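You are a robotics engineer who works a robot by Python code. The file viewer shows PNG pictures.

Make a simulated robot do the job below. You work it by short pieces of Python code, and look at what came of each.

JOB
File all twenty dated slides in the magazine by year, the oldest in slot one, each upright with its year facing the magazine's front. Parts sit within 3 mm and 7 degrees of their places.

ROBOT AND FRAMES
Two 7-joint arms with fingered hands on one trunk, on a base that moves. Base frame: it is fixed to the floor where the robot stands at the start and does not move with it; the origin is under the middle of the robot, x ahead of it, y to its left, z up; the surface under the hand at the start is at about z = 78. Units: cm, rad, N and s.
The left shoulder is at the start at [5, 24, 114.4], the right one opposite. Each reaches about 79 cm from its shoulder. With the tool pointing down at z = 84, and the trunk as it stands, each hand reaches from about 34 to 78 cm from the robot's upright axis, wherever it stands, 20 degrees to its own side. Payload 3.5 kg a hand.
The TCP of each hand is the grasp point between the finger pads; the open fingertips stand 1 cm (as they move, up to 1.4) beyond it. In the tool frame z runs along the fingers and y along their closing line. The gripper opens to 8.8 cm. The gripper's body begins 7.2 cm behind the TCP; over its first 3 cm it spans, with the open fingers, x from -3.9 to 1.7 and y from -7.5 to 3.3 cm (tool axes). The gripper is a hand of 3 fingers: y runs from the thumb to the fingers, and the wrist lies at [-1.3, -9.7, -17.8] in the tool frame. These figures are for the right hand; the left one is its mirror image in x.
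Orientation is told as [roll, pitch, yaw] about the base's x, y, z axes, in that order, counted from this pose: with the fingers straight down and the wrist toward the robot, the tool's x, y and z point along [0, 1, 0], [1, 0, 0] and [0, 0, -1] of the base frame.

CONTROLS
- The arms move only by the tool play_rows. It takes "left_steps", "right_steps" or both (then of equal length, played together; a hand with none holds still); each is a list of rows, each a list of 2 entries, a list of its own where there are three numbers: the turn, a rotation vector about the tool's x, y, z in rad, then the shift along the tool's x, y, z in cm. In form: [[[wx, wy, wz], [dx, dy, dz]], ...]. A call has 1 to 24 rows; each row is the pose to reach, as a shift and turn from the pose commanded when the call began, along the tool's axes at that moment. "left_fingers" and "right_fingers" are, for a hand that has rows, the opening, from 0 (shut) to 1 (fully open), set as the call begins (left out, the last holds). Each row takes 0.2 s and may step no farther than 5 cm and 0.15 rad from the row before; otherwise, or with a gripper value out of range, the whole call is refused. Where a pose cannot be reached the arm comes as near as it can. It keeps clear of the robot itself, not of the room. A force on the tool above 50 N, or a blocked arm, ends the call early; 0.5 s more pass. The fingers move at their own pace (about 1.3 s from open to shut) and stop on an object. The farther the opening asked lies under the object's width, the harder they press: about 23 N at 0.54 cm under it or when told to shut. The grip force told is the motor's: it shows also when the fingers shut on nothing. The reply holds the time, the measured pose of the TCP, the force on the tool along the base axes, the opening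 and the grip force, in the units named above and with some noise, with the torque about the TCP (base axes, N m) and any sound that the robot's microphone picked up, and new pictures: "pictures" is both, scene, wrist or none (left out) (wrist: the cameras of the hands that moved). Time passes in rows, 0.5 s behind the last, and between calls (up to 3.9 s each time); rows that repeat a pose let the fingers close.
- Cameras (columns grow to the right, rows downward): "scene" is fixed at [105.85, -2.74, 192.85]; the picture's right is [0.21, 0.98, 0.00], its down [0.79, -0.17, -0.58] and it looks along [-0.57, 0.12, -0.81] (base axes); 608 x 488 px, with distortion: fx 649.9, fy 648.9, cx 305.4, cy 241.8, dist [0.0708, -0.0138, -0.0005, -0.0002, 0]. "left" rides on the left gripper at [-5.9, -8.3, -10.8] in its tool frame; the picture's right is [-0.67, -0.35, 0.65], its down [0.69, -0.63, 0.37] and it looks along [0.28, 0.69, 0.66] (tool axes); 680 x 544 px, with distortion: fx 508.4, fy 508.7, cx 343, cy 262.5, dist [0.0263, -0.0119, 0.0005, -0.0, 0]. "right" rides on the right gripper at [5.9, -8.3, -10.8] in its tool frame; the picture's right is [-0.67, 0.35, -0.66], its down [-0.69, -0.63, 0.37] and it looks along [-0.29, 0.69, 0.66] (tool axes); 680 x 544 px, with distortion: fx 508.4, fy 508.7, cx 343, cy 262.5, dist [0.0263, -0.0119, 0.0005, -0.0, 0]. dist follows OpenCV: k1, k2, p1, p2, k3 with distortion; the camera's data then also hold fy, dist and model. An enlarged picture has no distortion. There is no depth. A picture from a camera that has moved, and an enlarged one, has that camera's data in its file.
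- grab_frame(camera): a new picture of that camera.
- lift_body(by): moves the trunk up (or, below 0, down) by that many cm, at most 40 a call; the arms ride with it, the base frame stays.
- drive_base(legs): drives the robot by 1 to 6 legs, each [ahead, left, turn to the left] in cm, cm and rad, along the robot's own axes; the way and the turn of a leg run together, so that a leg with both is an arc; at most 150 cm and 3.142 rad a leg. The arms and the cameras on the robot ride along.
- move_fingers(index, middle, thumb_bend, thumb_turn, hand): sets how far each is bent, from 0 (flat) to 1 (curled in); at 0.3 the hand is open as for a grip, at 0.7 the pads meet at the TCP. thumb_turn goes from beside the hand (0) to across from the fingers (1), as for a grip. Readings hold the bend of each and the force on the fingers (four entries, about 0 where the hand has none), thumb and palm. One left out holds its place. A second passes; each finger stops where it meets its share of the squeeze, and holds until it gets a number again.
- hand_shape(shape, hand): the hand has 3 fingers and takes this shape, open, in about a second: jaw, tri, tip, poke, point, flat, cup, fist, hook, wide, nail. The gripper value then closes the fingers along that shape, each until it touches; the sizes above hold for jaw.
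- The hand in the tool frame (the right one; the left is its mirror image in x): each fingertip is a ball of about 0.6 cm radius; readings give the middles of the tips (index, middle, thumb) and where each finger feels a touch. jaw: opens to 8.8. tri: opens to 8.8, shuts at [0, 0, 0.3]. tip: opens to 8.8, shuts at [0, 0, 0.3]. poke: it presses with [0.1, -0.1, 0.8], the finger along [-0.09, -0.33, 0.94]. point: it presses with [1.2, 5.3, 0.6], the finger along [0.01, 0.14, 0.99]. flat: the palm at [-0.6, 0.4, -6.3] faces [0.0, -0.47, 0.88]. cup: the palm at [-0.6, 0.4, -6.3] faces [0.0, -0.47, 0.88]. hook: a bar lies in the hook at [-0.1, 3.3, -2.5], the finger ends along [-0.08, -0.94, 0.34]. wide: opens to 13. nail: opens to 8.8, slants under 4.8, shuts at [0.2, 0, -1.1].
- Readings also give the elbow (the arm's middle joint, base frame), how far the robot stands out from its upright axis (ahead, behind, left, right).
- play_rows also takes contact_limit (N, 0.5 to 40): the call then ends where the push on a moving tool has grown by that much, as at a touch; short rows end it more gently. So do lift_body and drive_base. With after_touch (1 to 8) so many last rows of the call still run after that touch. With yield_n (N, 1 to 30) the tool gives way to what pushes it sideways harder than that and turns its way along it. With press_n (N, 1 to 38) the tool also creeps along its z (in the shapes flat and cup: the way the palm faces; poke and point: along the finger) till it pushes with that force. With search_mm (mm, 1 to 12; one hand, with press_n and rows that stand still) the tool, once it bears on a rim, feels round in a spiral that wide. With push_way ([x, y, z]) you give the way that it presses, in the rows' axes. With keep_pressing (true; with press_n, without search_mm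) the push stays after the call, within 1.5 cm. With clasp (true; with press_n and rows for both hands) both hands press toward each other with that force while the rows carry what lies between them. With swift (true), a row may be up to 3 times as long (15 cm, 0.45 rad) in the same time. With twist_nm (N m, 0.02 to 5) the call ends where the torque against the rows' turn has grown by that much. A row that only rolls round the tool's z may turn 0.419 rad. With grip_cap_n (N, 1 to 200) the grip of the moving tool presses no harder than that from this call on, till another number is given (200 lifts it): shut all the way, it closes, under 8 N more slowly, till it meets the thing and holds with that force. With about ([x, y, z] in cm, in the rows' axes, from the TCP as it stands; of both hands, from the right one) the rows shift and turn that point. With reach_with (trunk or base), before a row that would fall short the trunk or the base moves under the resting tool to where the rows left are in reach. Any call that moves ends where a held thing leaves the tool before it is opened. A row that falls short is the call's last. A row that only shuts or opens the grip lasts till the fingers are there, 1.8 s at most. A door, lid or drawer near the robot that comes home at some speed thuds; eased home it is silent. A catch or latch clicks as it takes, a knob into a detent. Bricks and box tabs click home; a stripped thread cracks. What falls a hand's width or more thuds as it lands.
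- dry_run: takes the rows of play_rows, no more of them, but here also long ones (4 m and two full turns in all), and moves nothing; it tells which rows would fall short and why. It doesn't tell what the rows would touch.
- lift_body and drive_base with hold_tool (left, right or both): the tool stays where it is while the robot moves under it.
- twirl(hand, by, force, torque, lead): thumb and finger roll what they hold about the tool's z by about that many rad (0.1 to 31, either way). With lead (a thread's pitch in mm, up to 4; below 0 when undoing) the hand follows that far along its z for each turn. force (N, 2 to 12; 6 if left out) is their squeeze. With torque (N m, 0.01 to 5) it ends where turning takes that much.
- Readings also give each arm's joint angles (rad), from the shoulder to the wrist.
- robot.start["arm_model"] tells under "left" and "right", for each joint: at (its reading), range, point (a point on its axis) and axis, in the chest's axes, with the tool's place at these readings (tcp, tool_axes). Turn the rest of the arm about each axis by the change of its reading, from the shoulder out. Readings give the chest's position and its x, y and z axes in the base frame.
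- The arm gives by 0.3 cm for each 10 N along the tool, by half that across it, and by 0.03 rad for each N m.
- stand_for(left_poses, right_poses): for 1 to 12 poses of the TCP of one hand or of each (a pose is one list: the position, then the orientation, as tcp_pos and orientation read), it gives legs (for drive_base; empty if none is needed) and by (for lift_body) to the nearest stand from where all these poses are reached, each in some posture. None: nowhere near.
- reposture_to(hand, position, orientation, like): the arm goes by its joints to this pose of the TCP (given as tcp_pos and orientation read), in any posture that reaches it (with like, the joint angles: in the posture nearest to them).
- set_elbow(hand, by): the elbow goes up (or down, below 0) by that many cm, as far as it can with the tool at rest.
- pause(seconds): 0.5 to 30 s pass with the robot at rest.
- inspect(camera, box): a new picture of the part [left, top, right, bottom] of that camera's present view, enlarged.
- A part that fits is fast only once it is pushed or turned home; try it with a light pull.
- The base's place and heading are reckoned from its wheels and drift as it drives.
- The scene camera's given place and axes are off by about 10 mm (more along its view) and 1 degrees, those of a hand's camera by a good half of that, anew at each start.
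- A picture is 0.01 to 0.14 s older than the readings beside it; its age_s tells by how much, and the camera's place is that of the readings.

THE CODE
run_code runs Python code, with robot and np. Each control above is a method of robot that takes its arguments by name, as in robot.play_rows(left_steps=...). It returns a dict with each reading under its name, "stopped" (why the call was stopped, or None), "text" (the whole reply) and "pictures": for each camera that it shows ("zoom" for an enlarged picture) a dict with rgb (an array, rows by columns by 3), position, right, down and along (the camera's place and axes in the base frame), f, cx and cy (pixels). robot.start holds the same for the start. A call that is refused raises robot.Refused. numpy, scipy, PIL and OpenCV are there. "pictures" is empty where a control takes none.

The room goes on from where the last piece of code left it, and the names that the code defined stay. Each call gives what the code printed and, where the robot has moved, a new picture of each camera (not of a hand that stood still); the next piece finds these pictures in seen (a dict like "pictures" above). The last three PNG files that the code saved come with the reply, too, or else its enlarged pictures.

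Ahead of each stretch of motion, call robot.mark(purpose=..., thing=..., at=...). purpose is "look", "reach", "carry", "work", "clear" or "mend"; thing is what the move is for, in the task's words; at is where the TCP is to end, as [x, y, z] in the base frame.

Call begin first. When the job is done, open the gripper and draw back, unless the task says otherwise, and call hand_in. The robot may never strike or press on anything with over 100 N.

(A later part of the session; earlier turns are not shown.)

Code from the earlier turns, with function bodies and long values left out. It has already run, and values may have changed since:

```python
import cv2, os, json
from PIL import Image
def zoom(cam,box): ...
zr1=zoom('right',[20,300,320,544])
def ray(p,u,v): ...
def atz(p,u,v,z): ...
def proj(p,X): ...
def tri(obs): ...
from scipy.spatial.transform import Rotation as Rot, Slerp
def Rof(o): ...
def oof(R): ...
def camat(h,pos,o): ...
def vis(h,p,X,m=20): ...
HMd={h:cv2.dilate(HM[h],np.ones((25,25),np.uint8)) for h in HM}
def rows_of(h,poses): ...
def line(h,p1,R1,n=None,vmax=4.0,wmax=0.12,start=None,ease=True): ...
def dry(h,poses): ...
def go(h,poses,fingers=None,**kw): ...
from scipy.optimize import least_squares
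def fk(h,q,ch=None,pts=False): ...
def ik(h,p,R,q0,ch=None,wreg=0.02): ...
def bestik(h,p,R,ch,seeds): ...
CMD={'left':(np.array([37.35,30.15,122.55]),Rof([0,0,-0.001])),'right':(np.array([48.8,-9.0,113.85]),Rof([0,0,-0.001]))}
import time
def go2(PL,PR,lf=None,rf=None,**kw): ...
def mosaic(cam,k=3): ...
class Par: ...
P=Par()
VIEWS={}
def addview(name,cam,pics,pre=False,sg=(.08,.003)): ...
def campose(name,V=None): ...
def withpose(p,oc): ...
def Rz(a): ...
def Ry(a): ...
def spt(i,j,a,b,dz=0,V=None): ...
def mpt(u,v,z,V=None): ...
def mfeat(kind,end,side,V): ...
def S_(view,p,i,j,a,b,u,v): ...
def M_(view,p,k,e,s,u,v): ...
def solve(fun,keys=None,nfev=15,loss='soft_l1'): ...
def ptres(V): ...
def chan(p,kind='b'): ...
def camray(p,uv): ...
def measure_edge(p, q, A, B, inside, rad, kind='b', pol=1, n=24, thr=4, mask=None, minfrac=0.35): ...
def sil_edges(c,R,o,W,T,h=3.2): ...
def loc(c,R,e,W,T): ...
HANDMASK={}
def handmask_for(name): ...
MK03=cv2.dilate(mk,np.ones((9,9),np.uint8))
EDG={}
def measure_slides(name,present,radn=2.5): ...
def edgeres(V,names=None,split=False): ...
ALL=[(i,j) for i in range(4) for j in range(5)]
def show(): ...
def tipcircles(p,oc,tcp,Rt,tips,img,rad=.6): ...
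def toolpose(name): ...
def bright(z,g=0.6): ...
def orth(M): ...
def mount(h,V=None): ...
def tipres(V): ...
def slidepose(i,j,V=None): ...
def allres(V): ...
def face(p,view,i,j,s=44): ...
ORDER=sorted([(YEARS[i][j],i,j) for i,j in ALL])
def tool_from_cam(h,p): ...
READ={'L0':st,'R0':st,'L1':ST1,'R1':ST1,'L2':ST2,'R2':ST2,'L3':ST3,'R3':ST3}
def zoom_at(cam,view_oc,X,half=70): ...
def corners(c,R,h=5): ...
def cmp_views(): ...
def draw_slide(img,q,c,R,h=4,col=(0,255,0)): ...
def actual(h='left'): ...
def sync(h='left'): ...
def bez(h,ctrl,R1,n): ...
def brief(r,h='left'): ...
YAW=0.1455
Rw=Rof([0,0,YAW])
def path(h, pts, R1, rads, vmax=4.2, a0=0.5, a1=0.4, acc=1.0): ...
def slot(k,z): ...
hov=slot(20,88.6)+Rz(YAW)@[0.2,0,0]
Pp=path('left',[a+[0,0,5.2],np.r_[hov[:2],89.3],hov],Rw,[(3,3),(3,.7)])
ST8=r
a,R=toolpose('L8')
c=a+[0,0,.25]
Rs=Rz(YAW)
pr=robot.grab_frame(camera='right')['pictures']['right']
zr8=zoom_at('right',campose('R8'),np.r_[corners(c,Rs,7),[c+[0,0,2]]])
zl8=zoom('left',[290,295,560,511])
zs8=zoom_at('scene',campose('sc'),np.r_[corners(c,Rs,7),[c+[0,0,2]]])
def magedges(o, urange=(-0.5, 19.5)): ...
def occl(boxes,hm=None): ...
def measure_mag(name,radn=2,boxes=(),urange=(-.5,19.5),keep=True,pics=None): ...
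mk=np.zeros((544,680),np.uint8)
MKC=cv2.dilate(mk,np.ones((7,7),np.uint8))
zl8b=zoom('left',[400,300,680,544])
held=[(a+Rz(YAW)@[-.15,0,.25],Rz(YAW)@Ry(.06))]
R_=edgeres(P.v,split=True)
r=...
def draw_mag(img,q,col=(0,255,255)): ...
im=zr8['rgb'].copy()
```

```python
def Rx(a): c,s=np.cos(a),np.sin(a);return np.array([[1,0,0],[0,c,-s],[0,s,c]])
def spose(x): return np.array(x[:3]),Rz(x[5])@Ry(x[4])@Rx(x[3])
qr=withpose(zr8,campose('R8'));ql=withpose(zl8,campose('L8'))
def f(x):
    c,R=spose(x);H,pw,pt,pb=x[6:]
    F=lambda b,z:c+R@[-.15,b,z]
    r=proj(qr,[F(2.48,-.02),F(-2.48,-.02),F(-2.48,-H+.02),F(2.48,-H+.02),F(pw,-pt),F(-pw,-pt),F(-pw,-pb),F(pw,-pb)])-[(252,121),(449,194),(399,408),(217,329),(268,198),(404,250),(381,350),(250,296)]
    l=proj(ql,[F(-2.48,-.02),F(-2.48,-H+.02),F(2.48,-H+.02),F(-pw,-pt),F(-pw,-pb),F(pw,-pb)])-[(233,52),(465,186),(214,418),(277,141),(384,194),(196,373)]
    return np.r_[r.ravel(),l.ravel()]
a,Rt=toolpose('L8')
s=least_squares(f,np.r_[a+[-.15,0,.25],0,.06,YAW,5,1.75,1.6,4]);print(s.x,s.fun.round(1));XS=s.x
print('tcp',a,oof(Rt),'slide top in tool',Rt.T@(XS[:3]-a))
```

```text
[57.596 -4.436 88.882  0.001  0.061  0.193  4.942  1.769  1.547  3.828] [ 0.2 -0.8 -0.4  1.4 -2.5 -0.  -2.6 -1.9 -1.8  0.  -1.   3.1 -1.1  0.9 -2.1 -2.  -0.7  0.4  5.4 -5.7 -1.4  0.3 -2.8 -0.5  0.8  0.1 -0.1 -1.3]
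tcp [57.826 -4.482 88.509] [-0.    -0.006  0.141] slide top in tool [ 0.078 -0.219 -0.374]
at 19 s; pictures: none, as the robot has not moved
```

```python
SD=dict(H=5.0,pw=1.77,pt=1.57,pb=3.87)
def held_edges():
    H,pw,pt,pb=SD['H'],SD['pw'],SD['pt'],SD['pb'];f=-.15;b=.15;w=2.5
    return [((b,-2.35,0),(b,2.35,0),1.),((f,-2.35,-.01),(f,2.35,-.01),.6),((b,-w,-.15),(b,-w,-H+.15),1.),((f,-w,-.15),(f,-w,-H+.15),.3),((f,w,-.15),(f,w,-H+.15),1.),((f,-2.35,-H),(f,2.35,-H),1.),
      ((f,-pw,-pt),(f,pw,-pt),.6),((f,-pw,-pb),(f,pw,-pb),.6),((f,pw,-pt),(f,pw,-pb),.6),((f,-pw,-pt),(f,-pw,-pb),.6)]
def colimg(p,sg):
    key=f'_c{sg}'
    if key not in p:
        a=p['rgb'].astype(np.float32)+12;L=np.log(a);im=np.stack([L.mean(2)*40,(L[...,0]-L[...,1])*90,(L[...,1]-L[...,2])*60],2)
        p[key]=cv2.GaussianBlur(im,(0,0),sg)
    return p[key]
def samp(im,uv):
    sh=uv.shape[:-1];u=uv.reshape(-1,2).astype(np.float32);n=len(u);pad=(-n)%1000;u=np.r_[u,np.zeros((pad,2),np.float32)].reshape(-1,1000,2)
    return cv2.remap(im,u[...,0],u[...,1],cv2.INTER_LINEAR,borderMode=cv2.BORDER_REPLICATE).reshape(-1,3)[:n].reshape(sh+(3,))
def fingermask(tcp,Rt,tips):
    # thumb as a chain of balls, for the right camera
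    t=np.array(tips[2]);B=[(tcp+Rt@(t+np.array([0,-.33*k,-.9*k])),.85 if k else .8) for k in np.arange(0,3.1,.5)]
    def f(q,X):
        o=q['position'];d=X-o;d=d/np.linalg.norm(d,axis=1)[:,None];bad=np.zeros(len(X),bool)
        for c,r in B:bad|=np.linalg.norm(np.cross(d,c-o),axis=1)<r+.1
        return bad
    return f
def fit_held(obs,x0,sg0,prior=None,it=9,N=700,seed=0):
    # obs: list of (picture, corrected picture, mask function); x: top centre, roll, tilt, yaw
    rng=np.random.default_rng(seed);E=held_edges();t=np.linspace(0,1,22)[:,None]
    Lp=np.concatenate([np.array(a)+(np.array(b)-a)*t for a,b,w in E]);Ld=np.concatenate([np.tile(np.array(b)-a,(22,1)) for a,b,w in E]);Wt=np.repeat([w for a,b,w in E],22)
    mu=np.array(x0,float);cov=np.diag(np.array(sg0)**2);sg0=np.array(sg0)
    for k in range(it):
        xs=rng.multivariate_normal(mu,cov,N);xs[0]=mu;Rs=Rot.from_euler('xyz',xs[:,3:]).as_matrix();sc_=np.zeros(N);c,R=spose(mu)
        for p,q,mf in obs:
            X0=c+Lp@R.T;uv0=proj(q,X0);d=proj(q,X0+.01*Ld@R.T)-uv0;d/=np.linalg.norm(d,axis=1)[:,None];nr=np.c_[-d[:,1],d[:,0]]
            H_,W_=p['rgb'].shape[:2];ok=~mf(q,X0)&(uv0[:,0]>6)&(uv0[:,0]<W_-6)&(uv0[:,1]>6)&(uv0[:,1]<H_-6)
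            pxcm=p['f']/np.linalg.norm(c-q['position']);s=round(max(1.,pxcm*[.07,.07,.055,.04,.03,.02,.015,.015,.015,.015,.015,.015][k]),1)
            X=xs[:,None,:3]+np.einsum('nij,kj->nki',Rs,Lp[ok]);uv=proj(q,X.reshape(-1,3)).reshape(N,-1,2);im=colimg(p,s)
            g=np.linalg.norm(samp(im,uv+nr[ok]*s)-samp(im,uv-nr[ok]*s),axis=2);sc_+=(np.sqrt(g+.5)*Wt[ok]).sum(1)
        sc_-=1.0*(((xs-x0)/sg0)**2).sum(1)
        if prior: sc_-=prior(xs,Rs)
        el=xs[np.argsort(-sc_)[:N//14]];mu=el.mean(0);cov=np.cov(el.T)*1.8+np.diag((sg0*.02)**2)
    return mu,float(sc_.max())
def draw_held(img,q,x,col=(0,255,0)):
    c,R=spose(x)
    for a,b,w in held_edges():
        uv=proj(q,[c+R@a,c+R@b]);cv2.polylines(img,[(uv*16).astype(np.int32)],False,col,1,cv2.LINE_AA,4)
obs=[(zl8,ql,handmask_for('L8')),(zr8,qr,fingermask(a,Rt,ST8['left_fingertips']))]
x0=np.r_[a+Rz(YAW)@[-.2,0,.3],0,.03,.19];sg0=[.12,.12,.12,.015,.06,.025]
for sd in range(3):
    t0=time.time();x,scv=fit_held(obs,x0,sg0,seed=sd);print(x,scv,time.time()-t0)
for k,vals in dict(H=[4.9,4.95,5,5.05],pw=[1.73,1.76,1.79,1.82],pt=[1.5,1.54,1.58,1.62],pb=[3.8,3.84,3.88,3.92]).items():
    sc2=[]
    for v in vals: SD[k]=v;sc2.append(fit_held(obs,x,np.array(sg0)*.4,N=300)[1])
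    SD[k]=vals[int(np.argmax(sc2))];print(k,np.round(sc2,1))
x,scv=fit_held(obs,x0,sg0);print(x,scv,SD)
for n,(p,q,_) in zip('ab',obs):
    im=bright(p,.7);draw_held(im,q,x);Image.fromarray(im).save(n+'.png')
```

```text
[57.598 -4.435 88.934 -0.002  0.062  0.184] 917.3876242234898 3.7650840282440186
[57.599 -4.434 88.934 -0.003  0.062  0.184] 917.5447048005918 0.529674768447876
[57.599 -4.434 88.934 -0.002  0.062  0.184] 917.6078345591246 1.3999881744384766
H [848.6 894.2 919.6 898.3]
pw [899.4 922.9 894.8 840.1]
pt [906.4 922.5 922.5 912.4]
pb [874.3 918.6 917.3 872.3]
[57.594 -4.435 88.923 -0.003  0.061  0.185] 916.879627494582 {'H': 5, 'pw': 1.76, 'pt': 1.54, 'pb': 3.84}
at 19 s; pictures: a.png, b.png
```

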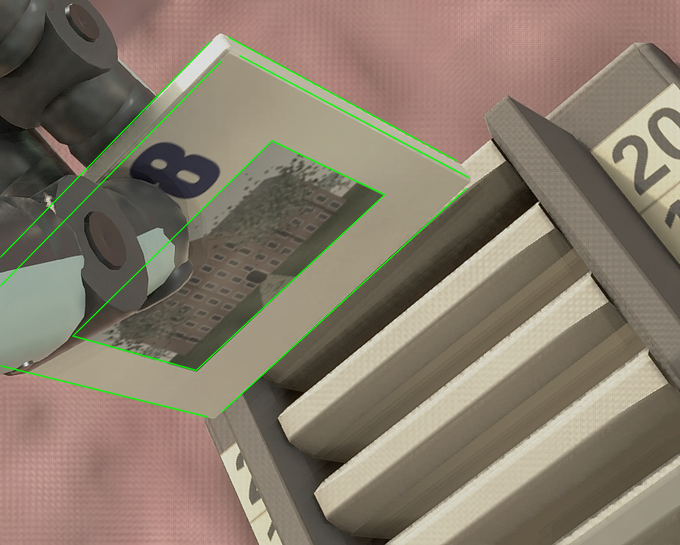

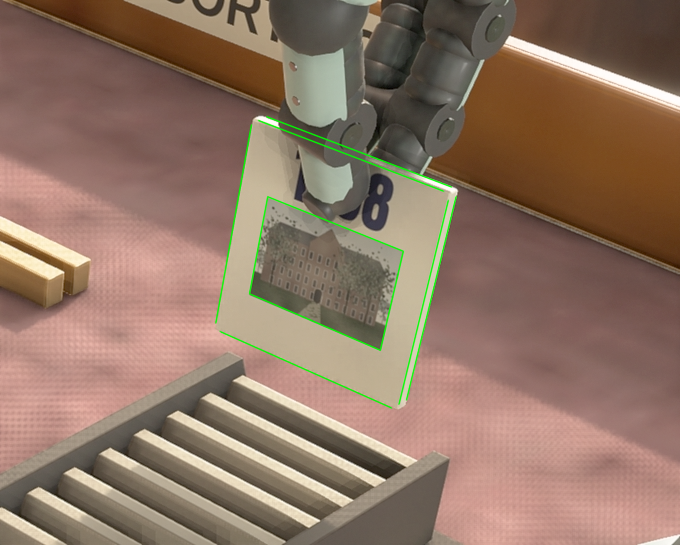

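```python
SD.update(pt=1.56,pb=3.86)
def tool_for(x,tool,bottom):
    # tool pose that puts the held slide upright, square to the magazine, its bottom centre at `bottom`
    c,R=spose(x);a,Rt=tool;Rg=Rz(P.v['mag'][2]);D=Rg@R.T
    return np.array(bottom)+[0,0,5]+D@(a-c),D@Rt
tool=toolpose('L8');CMD['left']=tool
p1,R1=tool_for(x,tool,slot(20,83.0));p2,_=tool_for(x,tool,slot(20,81.4))
print(p1,p2,oof(R1))
Pp=line('left',p1,R1,n=3);Pp+=line('left',p2,R1,n=3,start=Pp[-1])
r=go('left',Pp,contact_limit=3);brief(r);ST9=r;X8=x.copy();T8=tool
```

```text
[58.03  -4.46  87.601] [58.03  -4.46  86.001] [ 0.005 -0.067  0.101]
{'stopped': None, 't': 20.8, 'tcp_pos': [58.09, -4.43, 86.21], 'orientation': [0.005, -0.062, 0.102], 'contact_force': [-0.2, -0.3, -0.4], 'gripper_width': 0.28, 'gripper_force': 10.0, 'finger forces': [4.6, 3.0, 0.0, 0.1, 7.7, 0.0], 'fingertips': [[-0.53, 0.38, 0.3], [0.94, 0.31, 0.36], [0.03, -0.79, 0.06]], 'elbow': [28.05, 17.03, 107.98]}
   > left joints allow a turn about the tool's z of: [0.873, -0.873]
at 21 s; pictures: scene, left
```

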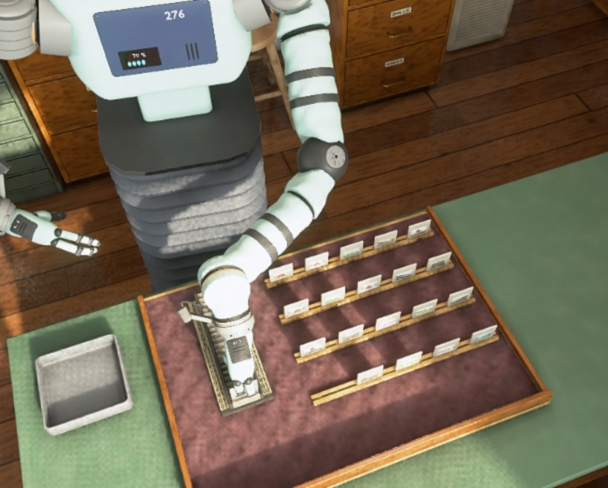

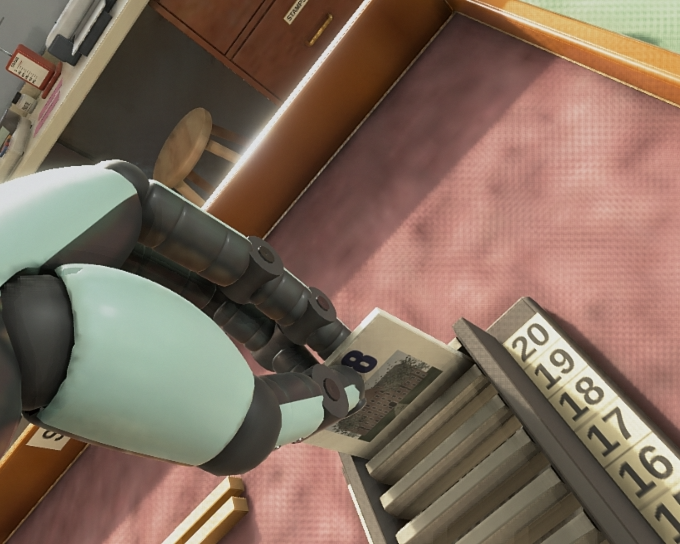

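```python
def localize(name,cam,pic,zooms,boxes,mask,urange,v0=None,sg=(.08,.003)):
    addview(name,cam,[pic]+zooms,sg=sg);HANDMASK[name]=mask
    if v0 is not None:P.v['v_'+name]=v0.copy();P.p0['v_'+name]=v0.copy()
    for rad in (3 if cam=='left' else 2,1.5):
        n=measure_mag(name,rad,boxes,urange,keep=False)
        if n: solve(lambda V:edgeres(V,[name]),keys=['v_'+name],nfev=6)
    return n
def inmag(x):
    c,R=spose(x);m=P.v['mag'];Z=Rz(-m[2]);b=Z@(c+R@[0,0,-5]-[m[0],m[1],0]);e=Rot.from_matrix(Z@R).as_euler('xyz')
    k=int(round(b[0]/m[3]));return f'slot {k+1} du {b[0]-k*m[3]:.2f} dv {b[1]:.2f} zb {b[2]:.2f} roll/tilt/yaw deg {np.degrees(e).round(1)}'
a,R,p=actual();print('cam-derived',a,oof(R),'target',p2,oof(R1))
cpred=p2+R1@T8[1].T@(X8[:3]-T8[0]);box=[(cpred,Rz(YAW))]
zl=zoom('left',[300,290,600,530])
print(localize('L9','left',p,[zl],box,MKC,(12,19.5)),P.v['v_L9'],P.sd['v_L9']);READ['L9']=ST9
a,Rt=toolpose('L9');c8,R8=spose(X8);D=Rt@T8[1].T
x9=np.r_[a+D@(c8-T8[0]),Rot.from_matrix(D@R8).as_euler('xyz')];print(inmag(x9))
pr=robot.grab_frame(camera='right')['pictures']['right'];zr=zoom('right',[385,85,505,181])
print(localize('R9','right',pr,[zr],box,HMd['right'],(-.5,19.5),P.v['v_R6']),P.v['v_R9'])
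for n,z,v in (('a',zl,'L9'),('b',zr,'R9')):
    im=bright(z,.7);draw_held(im,withpose(z,campose(v)),x9);draw_mag(im,withpose(z,campose(v)));Image.fromarray(im).save(n+'.png')
```

```text
cam-derived [58.045 -4.294 86.032] [ 0.005 -0.066  0.102] target [58.03  -4.46  86.001] [ 0.005 -0.067  0.101]
13 [ 0.028 -0.085 -0.032 -0.002  0.001  0.   ] [0.01  0.01  0.023 0.002 0.003 0.001]
slot 20 du 0.04 dv 0.07 zb 81.40 roll/tilt/yaw deg [-0.1  0.2  0.1]
10 [ 0.011  0.124  0.004 -0.     0.001 -0.002]
at 21 s; pictures: a.png, b.png
```

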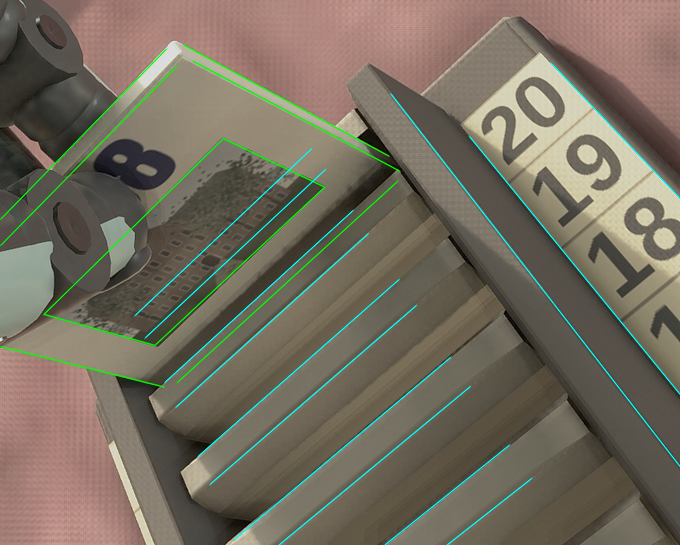

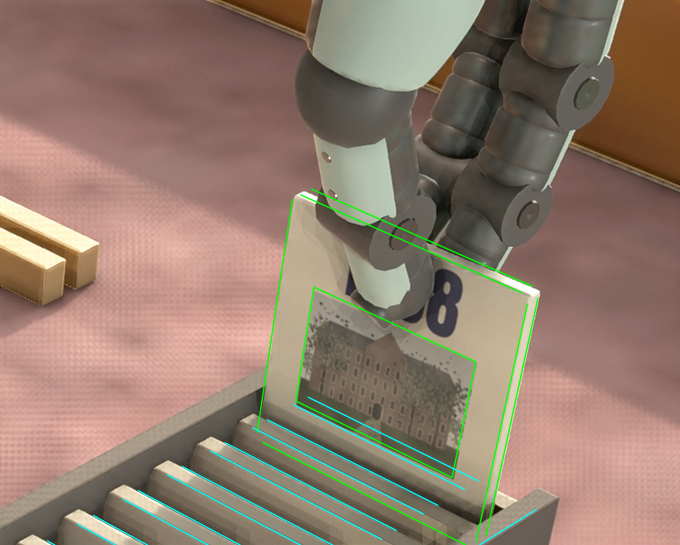

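```python
tool=toolpose('L9');CMD['left']=tool
p3,R3=tool_for(x9,tool,slot(20,80.0))
r=go('left',line('left',p3,R3,n=6,ease=False),contact_limit=2);brief(r);ST10=r
a,R,p=actual();print(a,oof(R), 'bottom z',81.40+(a[2]-86.032))
```

```text
STOPPED stopped in row 6 (left hand): the force on the tool changed by as much as was asked; the commanded pose now lies on the row's line, as far along as the tool got
{'stopped': "stopped in row 6 (left hand): the force on the tool changed by as much as was asked; the commanded pose now lies on the row's line, as far along as the tool got", 't': 22.6, 'tcp_pos': [58.11, -4.61, 84.86], 'orientation': [0.005, -0.062, 0.102], 'contact_force': [-0.5, 1.6, 1.1], 'gripper_width': 0.28, 'gripper_force': 9.6, 'finger forces': [4.8, 3.5, 0.1, 0.1, 8.1, 0.1], 'fingertips': [[-0.53, 0.38, 0.3], [0.94, 0.31, 0.36], [0.03, -0.79, 0.06]], 'elbow': [27.64, 16.49, 107.84]}
   > left joints allow a turn about the tool's z of: [0.873, -0.698]
   > stopped in row 6 (left hand): the force on the tool changed by as much as was asked; the commanded pose now lies on the row's line, as far along as the tool got
[58.001 -4.575 84.968] [ 0.006 -0.065  0.101] bottom z 80.33572301987257
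at 23 s; pictures: scene, left
```

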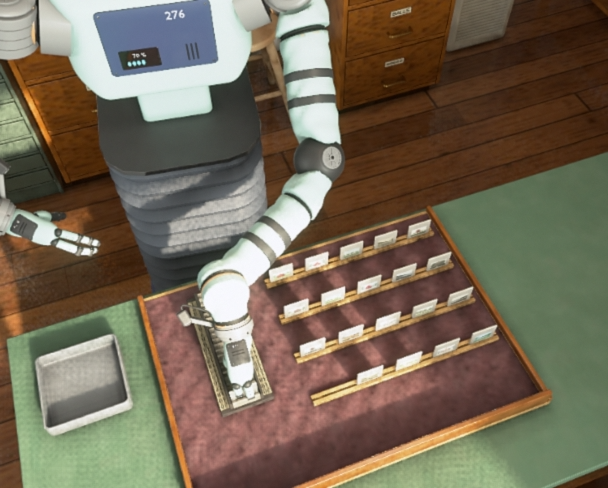

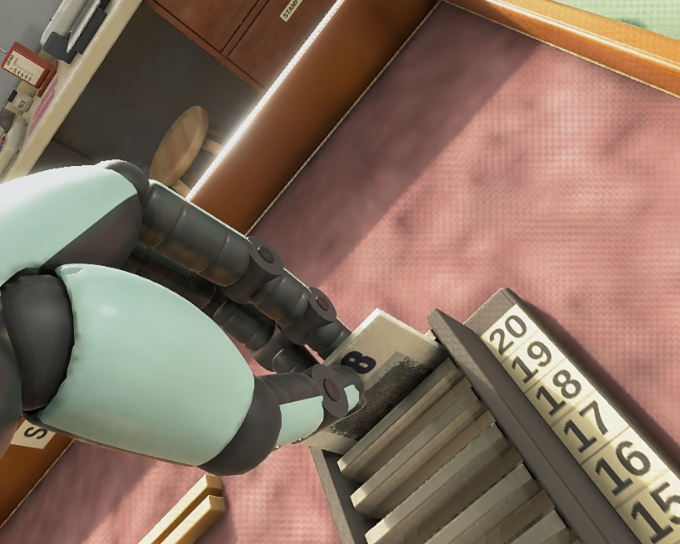

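```python
YAW=P.v['rack'][2];Rw=Rof([0,0,YAW])
PRESENT=[ij for ij in ALL if ij!=(3,0)];FILED={20:1998}
def release_and_reach(k,prev):
    yr,i,j=ORDER[k-1];sync();a=CMD['left'][0];c,_=slidepose(i,j);hov=c+Rz(YAW)@[.1,0,2.2]
    Pp=[CMD['left']]+path('left',[np.r_[a[:2],88.6],np.r_[hov[:2],88.6],hov],Rw,[(1.6,3),(3,1.8)])
    t=dry('left',Pp)
    if 'every row' not in t: print(t);return None
    robot.mark(purpose='reach',thing=f'slide {yr} (letting go of {prev})',at=(c+[0,0,-.1]).tolist())
    r=go('left',Pp,fingers=0.3);return r
r=release_and_reach(19,1998);brief(r);ST11=r
```

```text
{'stopped': None, 't': 26.6, 'tcp_pos': [41.19, 16.0, 86.42], 'orientation': [-0.005, -0.003, 0.15], 'contact_force': [0.3, 0.5, 0.7], 'gripper_width': 2.56, 'gripper_force': 0.0, 'finger forces': [0.1, 0.0, 0.0, 0.1, 0.0, 0.0], 'fingertips': [[-0.5, 1.88, 0.31], [0.89, 1.94, 0.29], [-0.02, -2.13, 0.36]], 'elbow': [12.23, 37.53, 106.65]}
   > left joints allow a turn about the tool's z of: [1.047, -1.571]
at 27 s; pictures: scene, left
```

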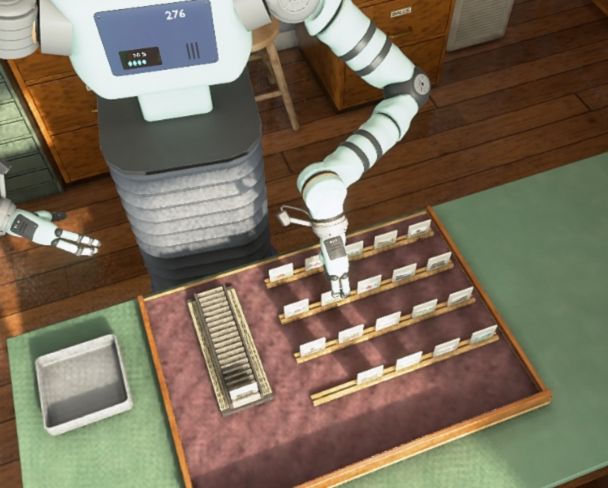

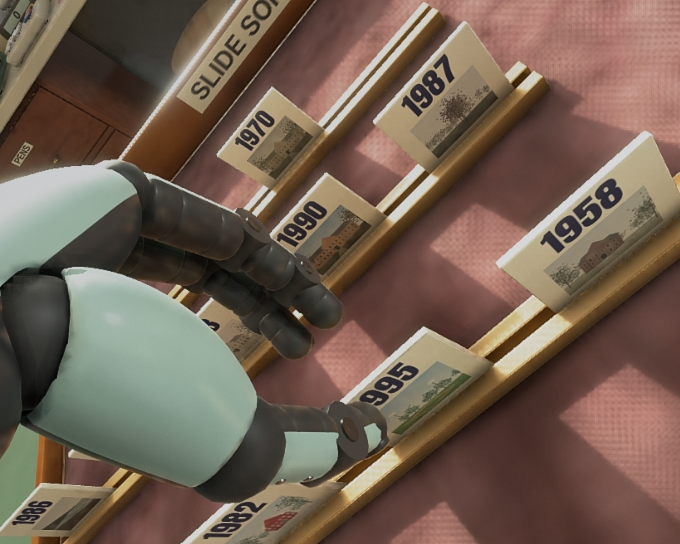

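```python
MKO=cv2.dilate(MK03,np.ones((9,9),np.uint8))
addview('L11','left',[seen['left']]);READ['L11']=ST11;HANDMASK['L11']=MKO
print(measure_slides('L11',PRESENT,4.5));print([(m['ij'],np.round(m['off'],1)) for m in EDG['L11']])
solve(lambda V:edgeres(V,['L11']),keys=['v_L11']);print(P.v['v_L11']);print(measure_slides('L11',PRESENT,2))
s=solve(allres,nfev=5);show();print({n:round(float(np.median(np.abs(r))),2) for n,r in edgeres(P.v,split=True).items()})
print(toolpose('L11')[0],oof(toolpose('L11')[1]),slidepose(1,1)[0])
def check_filed(k,save=None):
    pr=robot.grab_frame(camera='right')['pictures']['right'];c=slot(k,85.22);Rg=Rz(P.v['mag'][2])
    addview('Rt','right',[pr]);P.v['v_Rt']=P.v['v_R6'].copy()
    zr=zoom_at('right',campose('Rt'),corners(c,Rg,5));zs_=zoom_at('scene',campose('sc'),corners(c,Rg,5))
    boxes=[(slot(m,85.22),Rg) for m in FILED]
    localize('Rt','right',pr,[zr],boxes,HMd['right'],(-.5,k-1),P.v['v_R6'])
    low=lambda q,X:X[:,2]<82.9
    qr=withpose(zr,campose('Rt'));qs=withpose(zs_,campose('sc'))
    x,_=fit_held([(zr,qr,low)],np.r_[c,0,0,P.v['mag'][2]],[.1,.06,.15,.01,.05,.015],prior=lambda xs,Rs:(((xs[:,:3]-3.9*Rs[:,:,2]-c)@Rg[:,0])/.04)**2+(((xs[:,:3]-c)@Rg[:,1])/.05)**2)
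    if save:
        im=bright(zr,.7);draw_held(im,qr,x);im2=zs_['rgb'].copy();draw_held(im2,qs,x);Image.fromarray(np.hstack([im,cv2.resize(im2,(680,im.shape[0]))])).save(save)
    drop('Rt');return x
def drop(n):
    for d in (VIEWS,EDG,HANDMASK,READ):d.pop(n,None)
    P.v.pop('v_'+n,None)
x=check_filed(20,'a.png');print(x,inmag(x))
```

```text
13
[((1, 0), array([-4.4, -4.3])), ((1, 0), array([1.3, 0.9])), ((1, 1), array([-4.2, -4.1])), ((1, 1), array([-0.8, -0.7])), ((2, 0), array([-3.3, -3.2])), ((2, 0), array([0.1, 0.2])), ((2, 1), array([-3., -3.])), ((2, 1), array([-0.6, -0.8])), ((2, 4), array([-2.6, -2.6])), ((2, 4), array([-2.6, -2.6])), ((3, 1), array([-2.5, -2.4])), ((3, 1), array([-0.9, -1. ])), ((3, 1), array([1.1, 1.3]))]
[-0.092 -0.021 -0.083  0.001  0.001  0.002]
15
m_left [ 0.541 -0.376  0.023 -0.01   0.008  0.002] [0.031 0.039 0.094 0.002 0.001 0.001]
m_right [-0.031 -0.81   1.051  0.001 -0.006  0.004] [0.04  0.035 0.09  0.001 0.002 0.002]
m_scene [ 0.258 -0.51  -0.911  0.005 -0.01   0.003] [0.163 0.179 0.103 0.001 0.001 0.001]
odo [-0.194  0.054  0.001] [0.066 0.095 0.001]
sdim [ 4.993  0.295 84.179] [0.005 0.004 0.074]
rack [33.416  7.03   0.147  9.02   7.821] [0.059 0.06  0.001 0.008 0.007]
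mag [35.205 -7.705  0.146  1.201] [0.056 0.056 0.001 0.001]
mdim [82.404  3.198  2.763  0.377 80.209  4.886 82.095  0.208  2.563] [0.075 0.005 0.021 0.015 0.076 0.006 0.075 0.001 0.031]
v_L0 [ 0.055 -0.016  0.018 -0.     0.    -0.001] [0.058 0.059 0.044 0.002 0.002 0.002]
v_R0 [-0.016  0.054  0.03   0.001 -0.003  0.002] [0.06  0.059 0.042 0.002 0.002 0.002]
v_L1 [-0.02  -0.016 -0.028 -0.002  0.001 -0.001] [0.063 0.063 0.05  0.002 0.002 0.002]
v_R1 [-0.027 -0.02   0.065 -0.001 -0.     0.001] [0.067 0.063 0.055 0.002 0.002 0.002]
v_L2 [-0.026 -0.015  0.011  0.     0.002  0.001] [0.058 0.057 0.047 0.002 0.002 0.001]
v_R2 [ 0.004 -0.026  0.005 -0.001 -0.    -0.001] [0.08  0.07  0.08  0.002 0.003 0.002]
v_L3 [-0.026 -0.006 -0.095 -0.001 -0.001  0.001] [0.035 0.035 0.031 0.001 0.001 0.001]
v_R3 [ 0.025  0.044 -0.012 -0.001  0.003  0.002] [0.044 0.043 0.042 0.001 0.001 0.001]
tipr [0.601 0.684] [0.014 0.026]
v_L5 [ 0.005 -0.012 -0.027 -0.001 -0.001 -0.001] [0.045 0.041 0.047 0.003 0.003 0.002]
v_L6 [ 0.064  0.024  0.048  0.    -0.     0.   ] [0.048 0.042 0.067 0.003 0.003 0.003]
v_R6 [-0.008  0.093 -0.024 -0.003  0.001  0.002] [0.045 0.044 0.045 0.001 0.001 0.001]
v_L8 [ 0.019 -0.091  0.013  0.004 -0.002 -0.001] [0.035 0.036 0.036 0.002 0.003 0.001]
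v_R8 [ 0.002  0.051  0.011  0.001  0.002 -0.   ] [0.066 0.064 0.067 0.002 0.002 0.002]
mlab [3.269 0.   ] [0.005 0.1  ]
v_L9 [ 0.031 -0.071 -0.026 -0.002  0.001 -0.   ] [0.035 0.035 0.037 0.002 0.003 0.002]
v_R9 [ 0.008  0.122  0.    -0.001  0.001 -0.001] [0.073 0.064 0.068 0.002 0.002 0.002]
v_L11 [-0.098 -0.024 -0.053  0.001  0.001  0.002] [0.034 0.031 0.032 0.001 0.002 0.001]
{'sc': 0.29, 'L0': 0.22, 'R0': 0.89, 'L1': 0.32, 'R1': 0.52, 'L2': 0.4, 'R2': 0.07, 'L3': 0.41, 'R3': 0.25, 'L5': 0.63, 'L6': 0.67, 'R6': 0.55, 'L8': 0.62, 'R8': 0.54, 'L9': 0.41, 'R9': 0.68, 'L11': 0.2}
[41.103 16.033 86.16 ] [-0.004 -0.002  0.152] [41.197 16.084 84.179]
[57.822 -4.406 85.17  -0.009  0.007  0.143] slot 20 du 0.01 dv -0.06 zb 80.17 roll/tilt/yaw deg [-0.5  0.4 -0.2]
at 27 s; pictures: a.png
```

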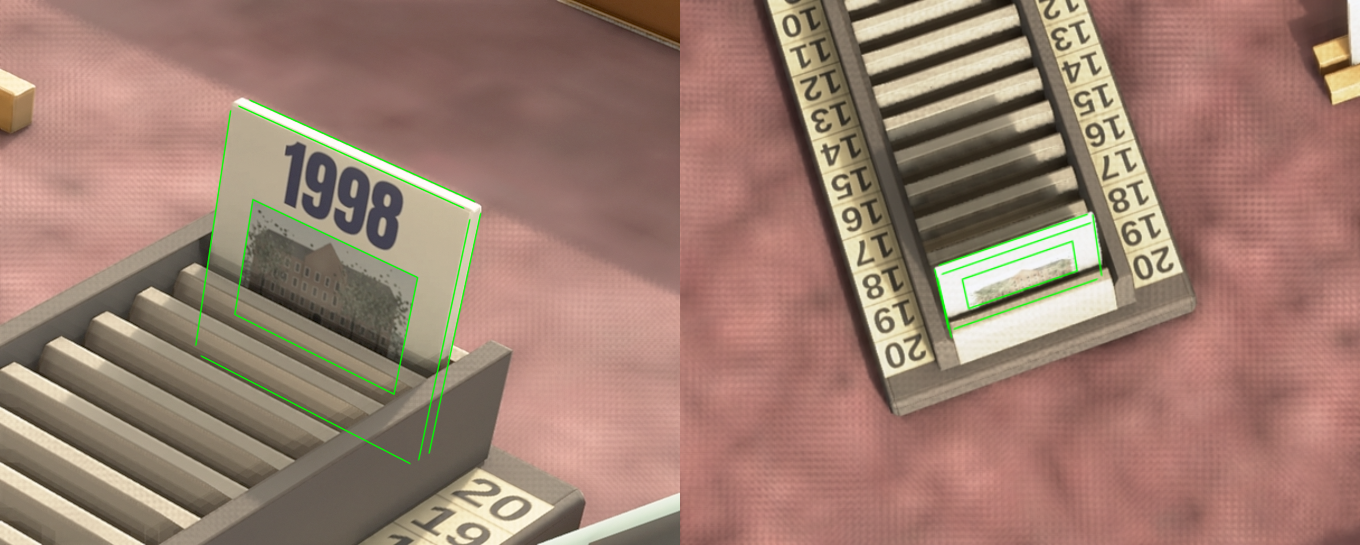

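```python
YAW=P.v['rack'][2];Rw=Rof([0,0,YAW])
CMD['left']=toolpose('L11');c,_=slidepose(1,1);g=c+Rz(YAW)@[.1,0,-.12]
r=go('left',line('left',g,Rw,n=3));a0,R0_,p0=actual();print(g,a0,oof(R0_))
addview('La','left',[p0]);HANDMASK['La']=MKO;P.v['v_La']=P.v['v_L11'].copy();P.p0['v_La']=P.v['v_L11'].copy()
for rad in (3.5,2):measure_slides('La',PRESENT,rad);solve(lambda V:edgeres(V,['La']),keys=['v_La'])
print('before closing',toolpose('La')[0],P.v['v_La'])
r=go('left',[CMD['left']],fingers=0.0,grip_cap_n=10);brief(r);print(r.get('left_touch'));ST12=r
a,R,p=actual();addview('Lb','left',[p]);HANDMASK['Lb']=MKC;P.v['v_Lb']=P.v['v_La'].copy();P.p0['v_Lb']=P.v['v_La'].copy()
PRESENT.remove((1,1))
for rad in (3,2):measure_slides('Lb',PRESENT,rad);solve(lambda V:edgeres(V,['Lb']),keys=['v_Lb'])
a,Rt=toolpose('Lb');print('after',a)
zl=zoom('left',[290,295,560,511]);pr=robot.grab_frame(camera='right')['pictures']['right']
addview('Rb','right',[pr]);HANDMASK['Rb']=HMd['right'];P.v['v_Rb']=P.v['v_R6'].copy();P.p0['v_Rb']=P.v['v_R6'].copy()
measure_slides('Rb',PRESENT,2);solve(lambda V:edgeres(V,['Rb']),keys=['v_Rb'])
zr=zoom_at('right',campose('Rb'),corners(c,Rz(YAW),5));ql=withpose(zl,campose('Lb'));qr=withpose(zr,campose('Rb'))
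fm=fingermask(a,Rt,r['left_fingertips']);hm=handmask_for('Lb')
obs=[(zl,ql,lambda q,X:hm(q,X)|(X[:,2]<80.4)),(zr,qr,lambda q,X:fm(q,X)|(X[:,2]<80.4))]
x,_=fit_held(obs,np.r_[c,0,0,YAW],[.15,.08,.15,.015,.05,.02]);print(x,c,Rt.T@(x[:3]-a))
ims=[]
for p_,q,_ in obs:
    im=bright(p_,.7);draw_held(im,q,x);ims.append(im[:544])
Image.fromarray(np.hstack([cv2.resize(i,(680,544)) for i in ims])).save('a.png')
for n in ('La','Lb','Rb'):drop(n)
```

```text
[41.296 16.099 84.059] [41.447 16.249 84.19 ] [ 0.005 -0.004  0.142]
before closing [41.342 16.149 84.055] [-0.105 -0.1   -0.135  0.     0.     0.001]
{'stopped': None, 't': 29.0, 'tcp_pos': [41.4, 16.18, 84.21], 'orientation': [0.003, -0.004, 0.142], 'contact_force': [0.4, 0.6, -0.4], 'gripper_width': 0.01, 'gripper_force': 10.3, 'finger forces': [2.9, 2.5, 0.0, 0.0, 5.4, 0.0], 'fingertips': [[-0.45, 0.66, 0.36], [0.96, 0.62, 0.35], [-0.03, -0.6, 0.37]], 'elbow': [12.26, 37.11, 106.35]}
   > left joints allow a turn about the tool's z of: [1.047, -1.571]
[[-0.51, 0.14, 0.35], [0.96, 0.26, 0.27], [-0.04, -0.08, 0.25]]
after [41.326 16.146 84.074]
[41.355 16.166 84.087 -0.002  0.032  0.156] [41.197 16.084 84.179] [ 0.015  0.031 -0.013]
at 29 s; pictures: scene, left, a.png
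```

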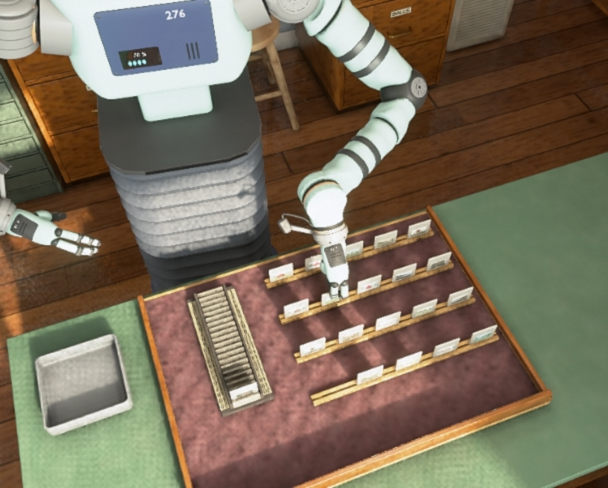

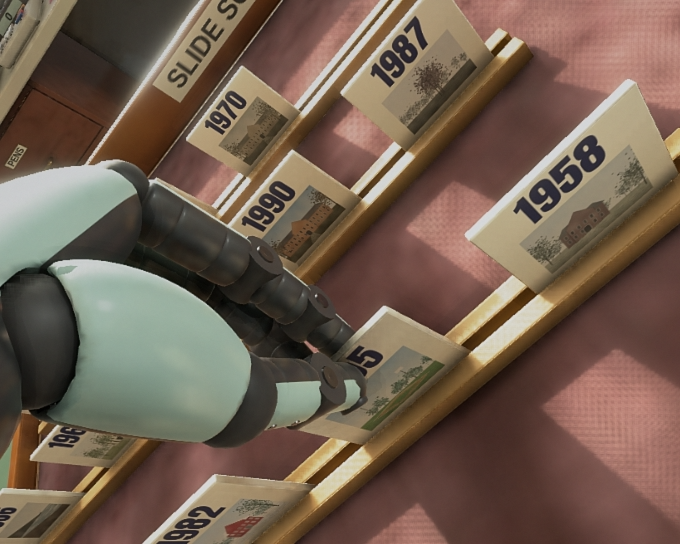

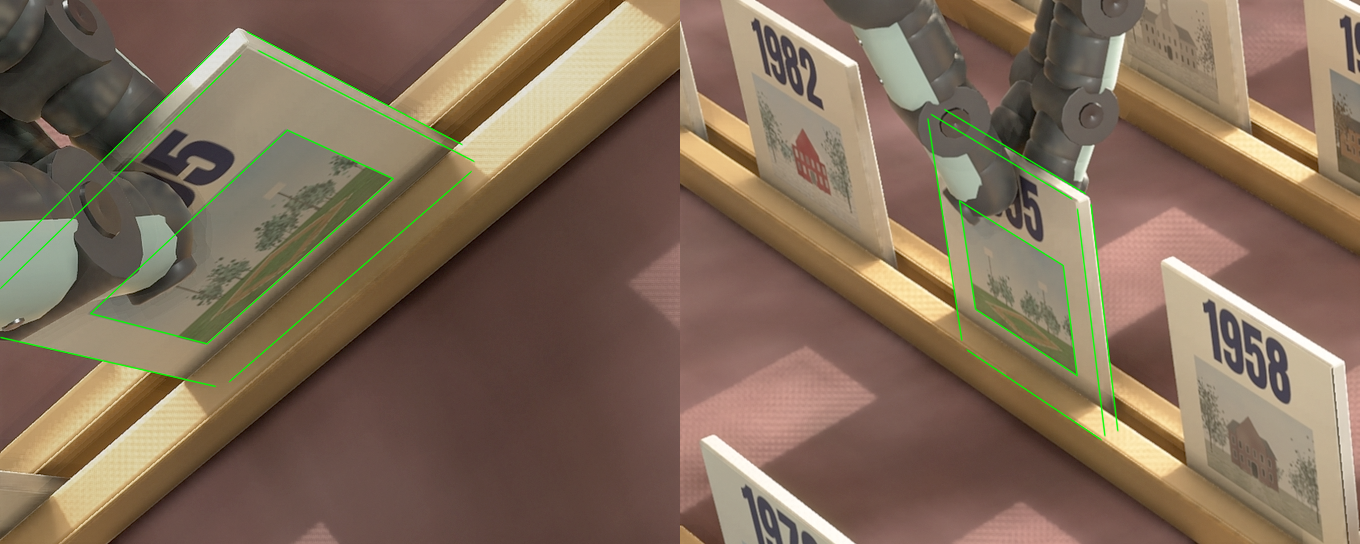

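```python
def carry_path(k,close):
    a=CMD['left'][0];Zm=Rz(P.v['mag'][2]);hov=slot(k,88.3)+Zm@[-.05,0,0];via=slot(k,91.1)+Zm@[-.8,0,0]
    return ([CMD['left']] if close else [])+path('left',[np.r_[a[:2],91.1],via,hov],Rof([0,0,P.v['mag'][2]]),[(4,6),(2.5,1.5)])
mk=np.zeros((544,680),np.uint8);cv2.fillPoly(mk,[np.array([(0,175),(110,155),(150,172),(270,238),(332,296),(354,332),(335,352),(360,366),(368,395),(360,412),(325,435),(285,452),(235,478),(195,470),(0,440)])],1)
MKC=cv2.dilate(mk,np.ones((7,7),np.uint8))
def measure_held(k,r,save='a.png'):
    a,R,p=actual();tips=np.array(r['left_fingertips']);Rg=Rz(P.v['mag'][2])
    yc=((tips[0,1]+tips[1,1])/2+tips[2,1]+.07)/2;dy=(tips[0,1]-tips[1,1])/(tips[1,0]-tips[0,0])
    c0=a+R@[0,yc,-.15];o=oof(R)
    boxes=[(c0,Rg)]+[(slot(m,85.2),Rg) for m in FILED if m<=k+3]
    zl=zoom('left',[285,290,565,514]);zl2=zoom('left',[380,304,680,544])
    n=localize('Lh','left',p,[zl2],boxes,MKC,(k-8,k+.5),sg=(.1,.003));tool=toolpose('Lh');a,Rt=tool
    pr=robot.grab_frame(camera='right')['pictures']['right'];addview('Rh','right',[pr]);P.v['v_Rh']=P.v['v_R6'].copy()
    zr=zoom_at('right',campose('Rh'),corners(c0,Rg,7.5))
    n2=localize('Rh','right',pr,[zr],boxes,HMd['right'],(-.5,k-.5),P.v['v_R6'],sg=(.05,.002))
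    ql=withpose(zl,campose('Lh'));qr=withpose(zr,campose('Rh'));fm=fingermask(a,Rt,tips);hr=handmask_for('Rh')
    obs=[(zl,ql,handmask_for('Lh')),(zr,qr,lambda q,X:fm(q,X)|hr(q,X))]
    x0=np.r_[a+Rt@[0,yc,-.15],0,o[1],o[2]+dy];sg0=[.1,.14,.16,.015,.07,.025]
    F=[fit_held(obs,x0,sg0,seed=s,N=600) for s in range(3)];x,scv=max(F,key=lambda f:f[1]);spread=np.ptp([spose(f[0])[0]-5*spose(f[0])[1][:,2] for f in F],axis=0)
    ims=[]
    for p_,q,_ in obs:
        im=bright(p_,.7);draw_held(im,q,x);ims.append(cv2.resize(im,(680,544)))
    im=bright(zl2,.7);draw_mag(im,withpose(zl2,campose('Lh')));ims.append(cv2.resize(im,(680,544)))
    Image.fromarray(cv2.resize(np.hstack(ims),None,fx=.7,fy=.7,interpolation=cv2.INTER_AREA)).save(save)
    print('edges',n,n2,'vL',P.v['v_Lh'],'score',round(scv),'spread',spread,'top in tool',Rt.T@(x[:3]-a),'yaw by tips',round(o[2]+dy,3),round(x[5],3));print(inmag(x))
    drop('Lh');drop('Rh');return x,tool,tips
sync();Pp=carry_path(19,False);print(len(Pp),dry('left',Pp))
robot.mark(purpose='carry',thing='slide 1995 to slot 19',at=slot(19,86.4).tolist())
r=go('left',Pp);brief(r);print(r.get('left_touch'))
HX=measure_held(19,r)
```

```text
12 every row is in reach
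left fingertips at the last pose, as now bent (base frame): [[57.4, -5.0, 88.0], [57.1, -3.5, 87.9], [56.1, -4.7, 88.0]]
{'stopped': None, 't': 32.6, 'tcp_pos': [56.64, -4.41, 88.21], 'orientation': [-0.002, 0.001, 0.143], 'contact_force': [-1.1, 0.7, -0.4], 'gripper_width': 0.01, 'gripper_force': 10.1, 'finger forces': [5.8, 3.9, 0.1, 0.0, 9.8, 0.0], 'fingertips': [[-0.45, 0.66, 0.36], [0.9, 0.58, 0.34], [0.01, -0.37, 0.33]], 'elbow': [27.86, 17.25, 108.26]}
   > left joints allow a turn about the tool's z of: [1.745, -0.873]
[[-0.54, 0.26, 0.32], [0.93, 0.16, 0.31], [0.09, 0.02, 0.36]]
edges 23 19 vL [-0.033 -0.098 -0.01   0.007  0.003  0.001] score 932 spread [0.    0.001 0.   ] top in tool [ 0.042  0.048 -0.155] yaw by tips 0.202 0.183
slot 19 du -0.02 dv -0.05 zb 83.27 roll/tilt/yaw deg [-0.8  2.   2.1]
at 33 s; pictures: scene, left, a.png
```

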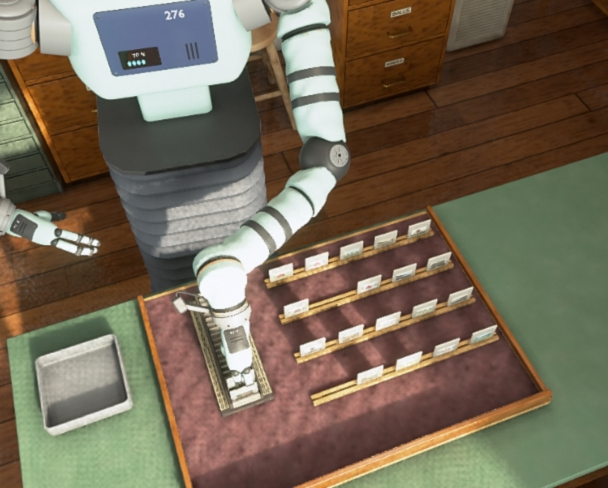

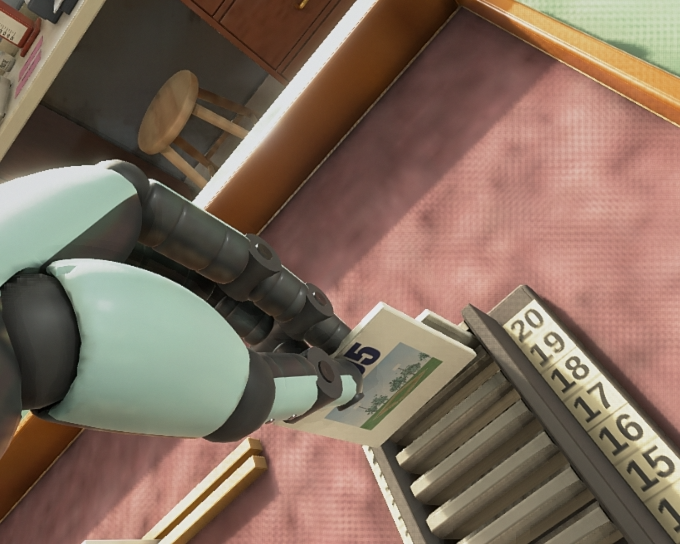

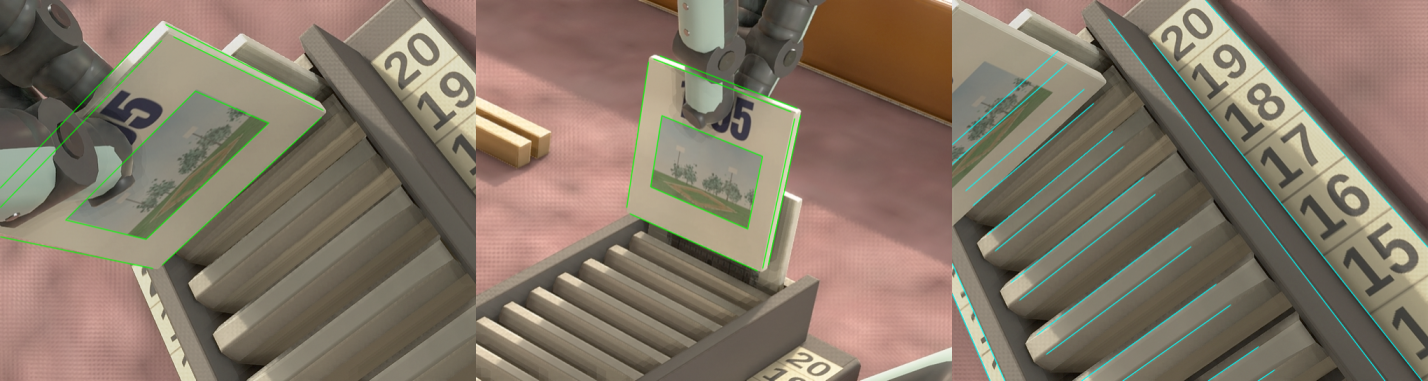

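```python
def insert(k,HX,clear=.17):
    x,tool,tips=HX;CMD['left']=tool
    p1,R1=tool_for(x,tool,slot(k,82.7))
    low=min((p1+R1@t)[2]-.6 for t in tips[:2]);zb=82.7-(low-(85.2+clear))
    p2,_=tool_for(x,tool,slot(k,zb))
    Pp=line('left',p1,R1,n=2,ease=False);Pp+=line('left',p2,R1,n=3,start=Pp[-1],ease=False)
    r=go('left',Pp,contact_limit=2.5)
    a,R,p=actual();print('aim bottom z',round(zb,2),'force',r['left_contact_force'],r['left_finger forces'],'touch',r.get('left_touch'))
    c8,R8=spose(x);box=[(p2+R1@tool[1].T@(c8-tool[0]),Rz(YAW))]+[(slot(m,85.2),Rz(YAW)) for m in FILED if m<=k+3]
    zl2=zoom('left',[380,304,680,544]);n=localize('Lh','left',p,[zl2],box,MKC,(k-8,k+.5),sg=(.1,.003));a,Rt=toolpose('Lh');drop('Lh');D=Rt@tool[1].T
    x9=np.r_[a+D@(c8-tool[0]),Rot.from_matrix(D@R8).as_euler('xyz')];print(n,'now:',inmag(x9))
    return r,x9
r,x9=insert(19,HX);brief(r)
pr=robot.grab_frame(camera='right')['pictures']['right'];addview('Rh','right',[pr]);P.v['v_Rh']=P.v['v_R6'].copy()
zr=zoom_at('right',campose('Rh'),corners(x9[:3]+[0,0,1],Rz(YAW),6));im=bright(zr,.7);draw_held(im,withpose(zr,campose('Rh')),x9);Image.fromarray(im).save('a.png');drop('Rh')
```

```text
aim bottom z 81.48 force [0.0, -0.4, -0.8] [5.9, 4.2, 0.0, 0.0, 9.8, 0.0] touch [[-0.49, 0.32, 0.36], [0.89, 0.18, 0.34], [0.1, 0.03, 0.3]]
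13 now: slot 19 du 0.08 dv 0.01 zb 81.56 roll/tilt/yaw deg [0.3 0.  0.1]
{'stopped': None, 't': 34.0, 'tcp_pos': [56.43, -4.58, 86.52], 'orientation': [0.015, -0.03, 0.108], 'contact_force': [0.0, -0.4, -0.8], 'gripper_width': 0.01, 'gripper_force': 10.0, 'finger forces': [5.9, 4.2, 0.0, 0.0, 9.8, 0.0], 'fingertips': [[-0.45, 0.66, 0.36], [0.9, 0.58, 0.34], [0.01, -0.37, 0.33]], 'elbow': [27.68, 17.37, 107.65]}
   > left joints allow a turn about the tool's z of: [1.745, -0.873]
at 34 s; pictures: scene, left, a.png
```

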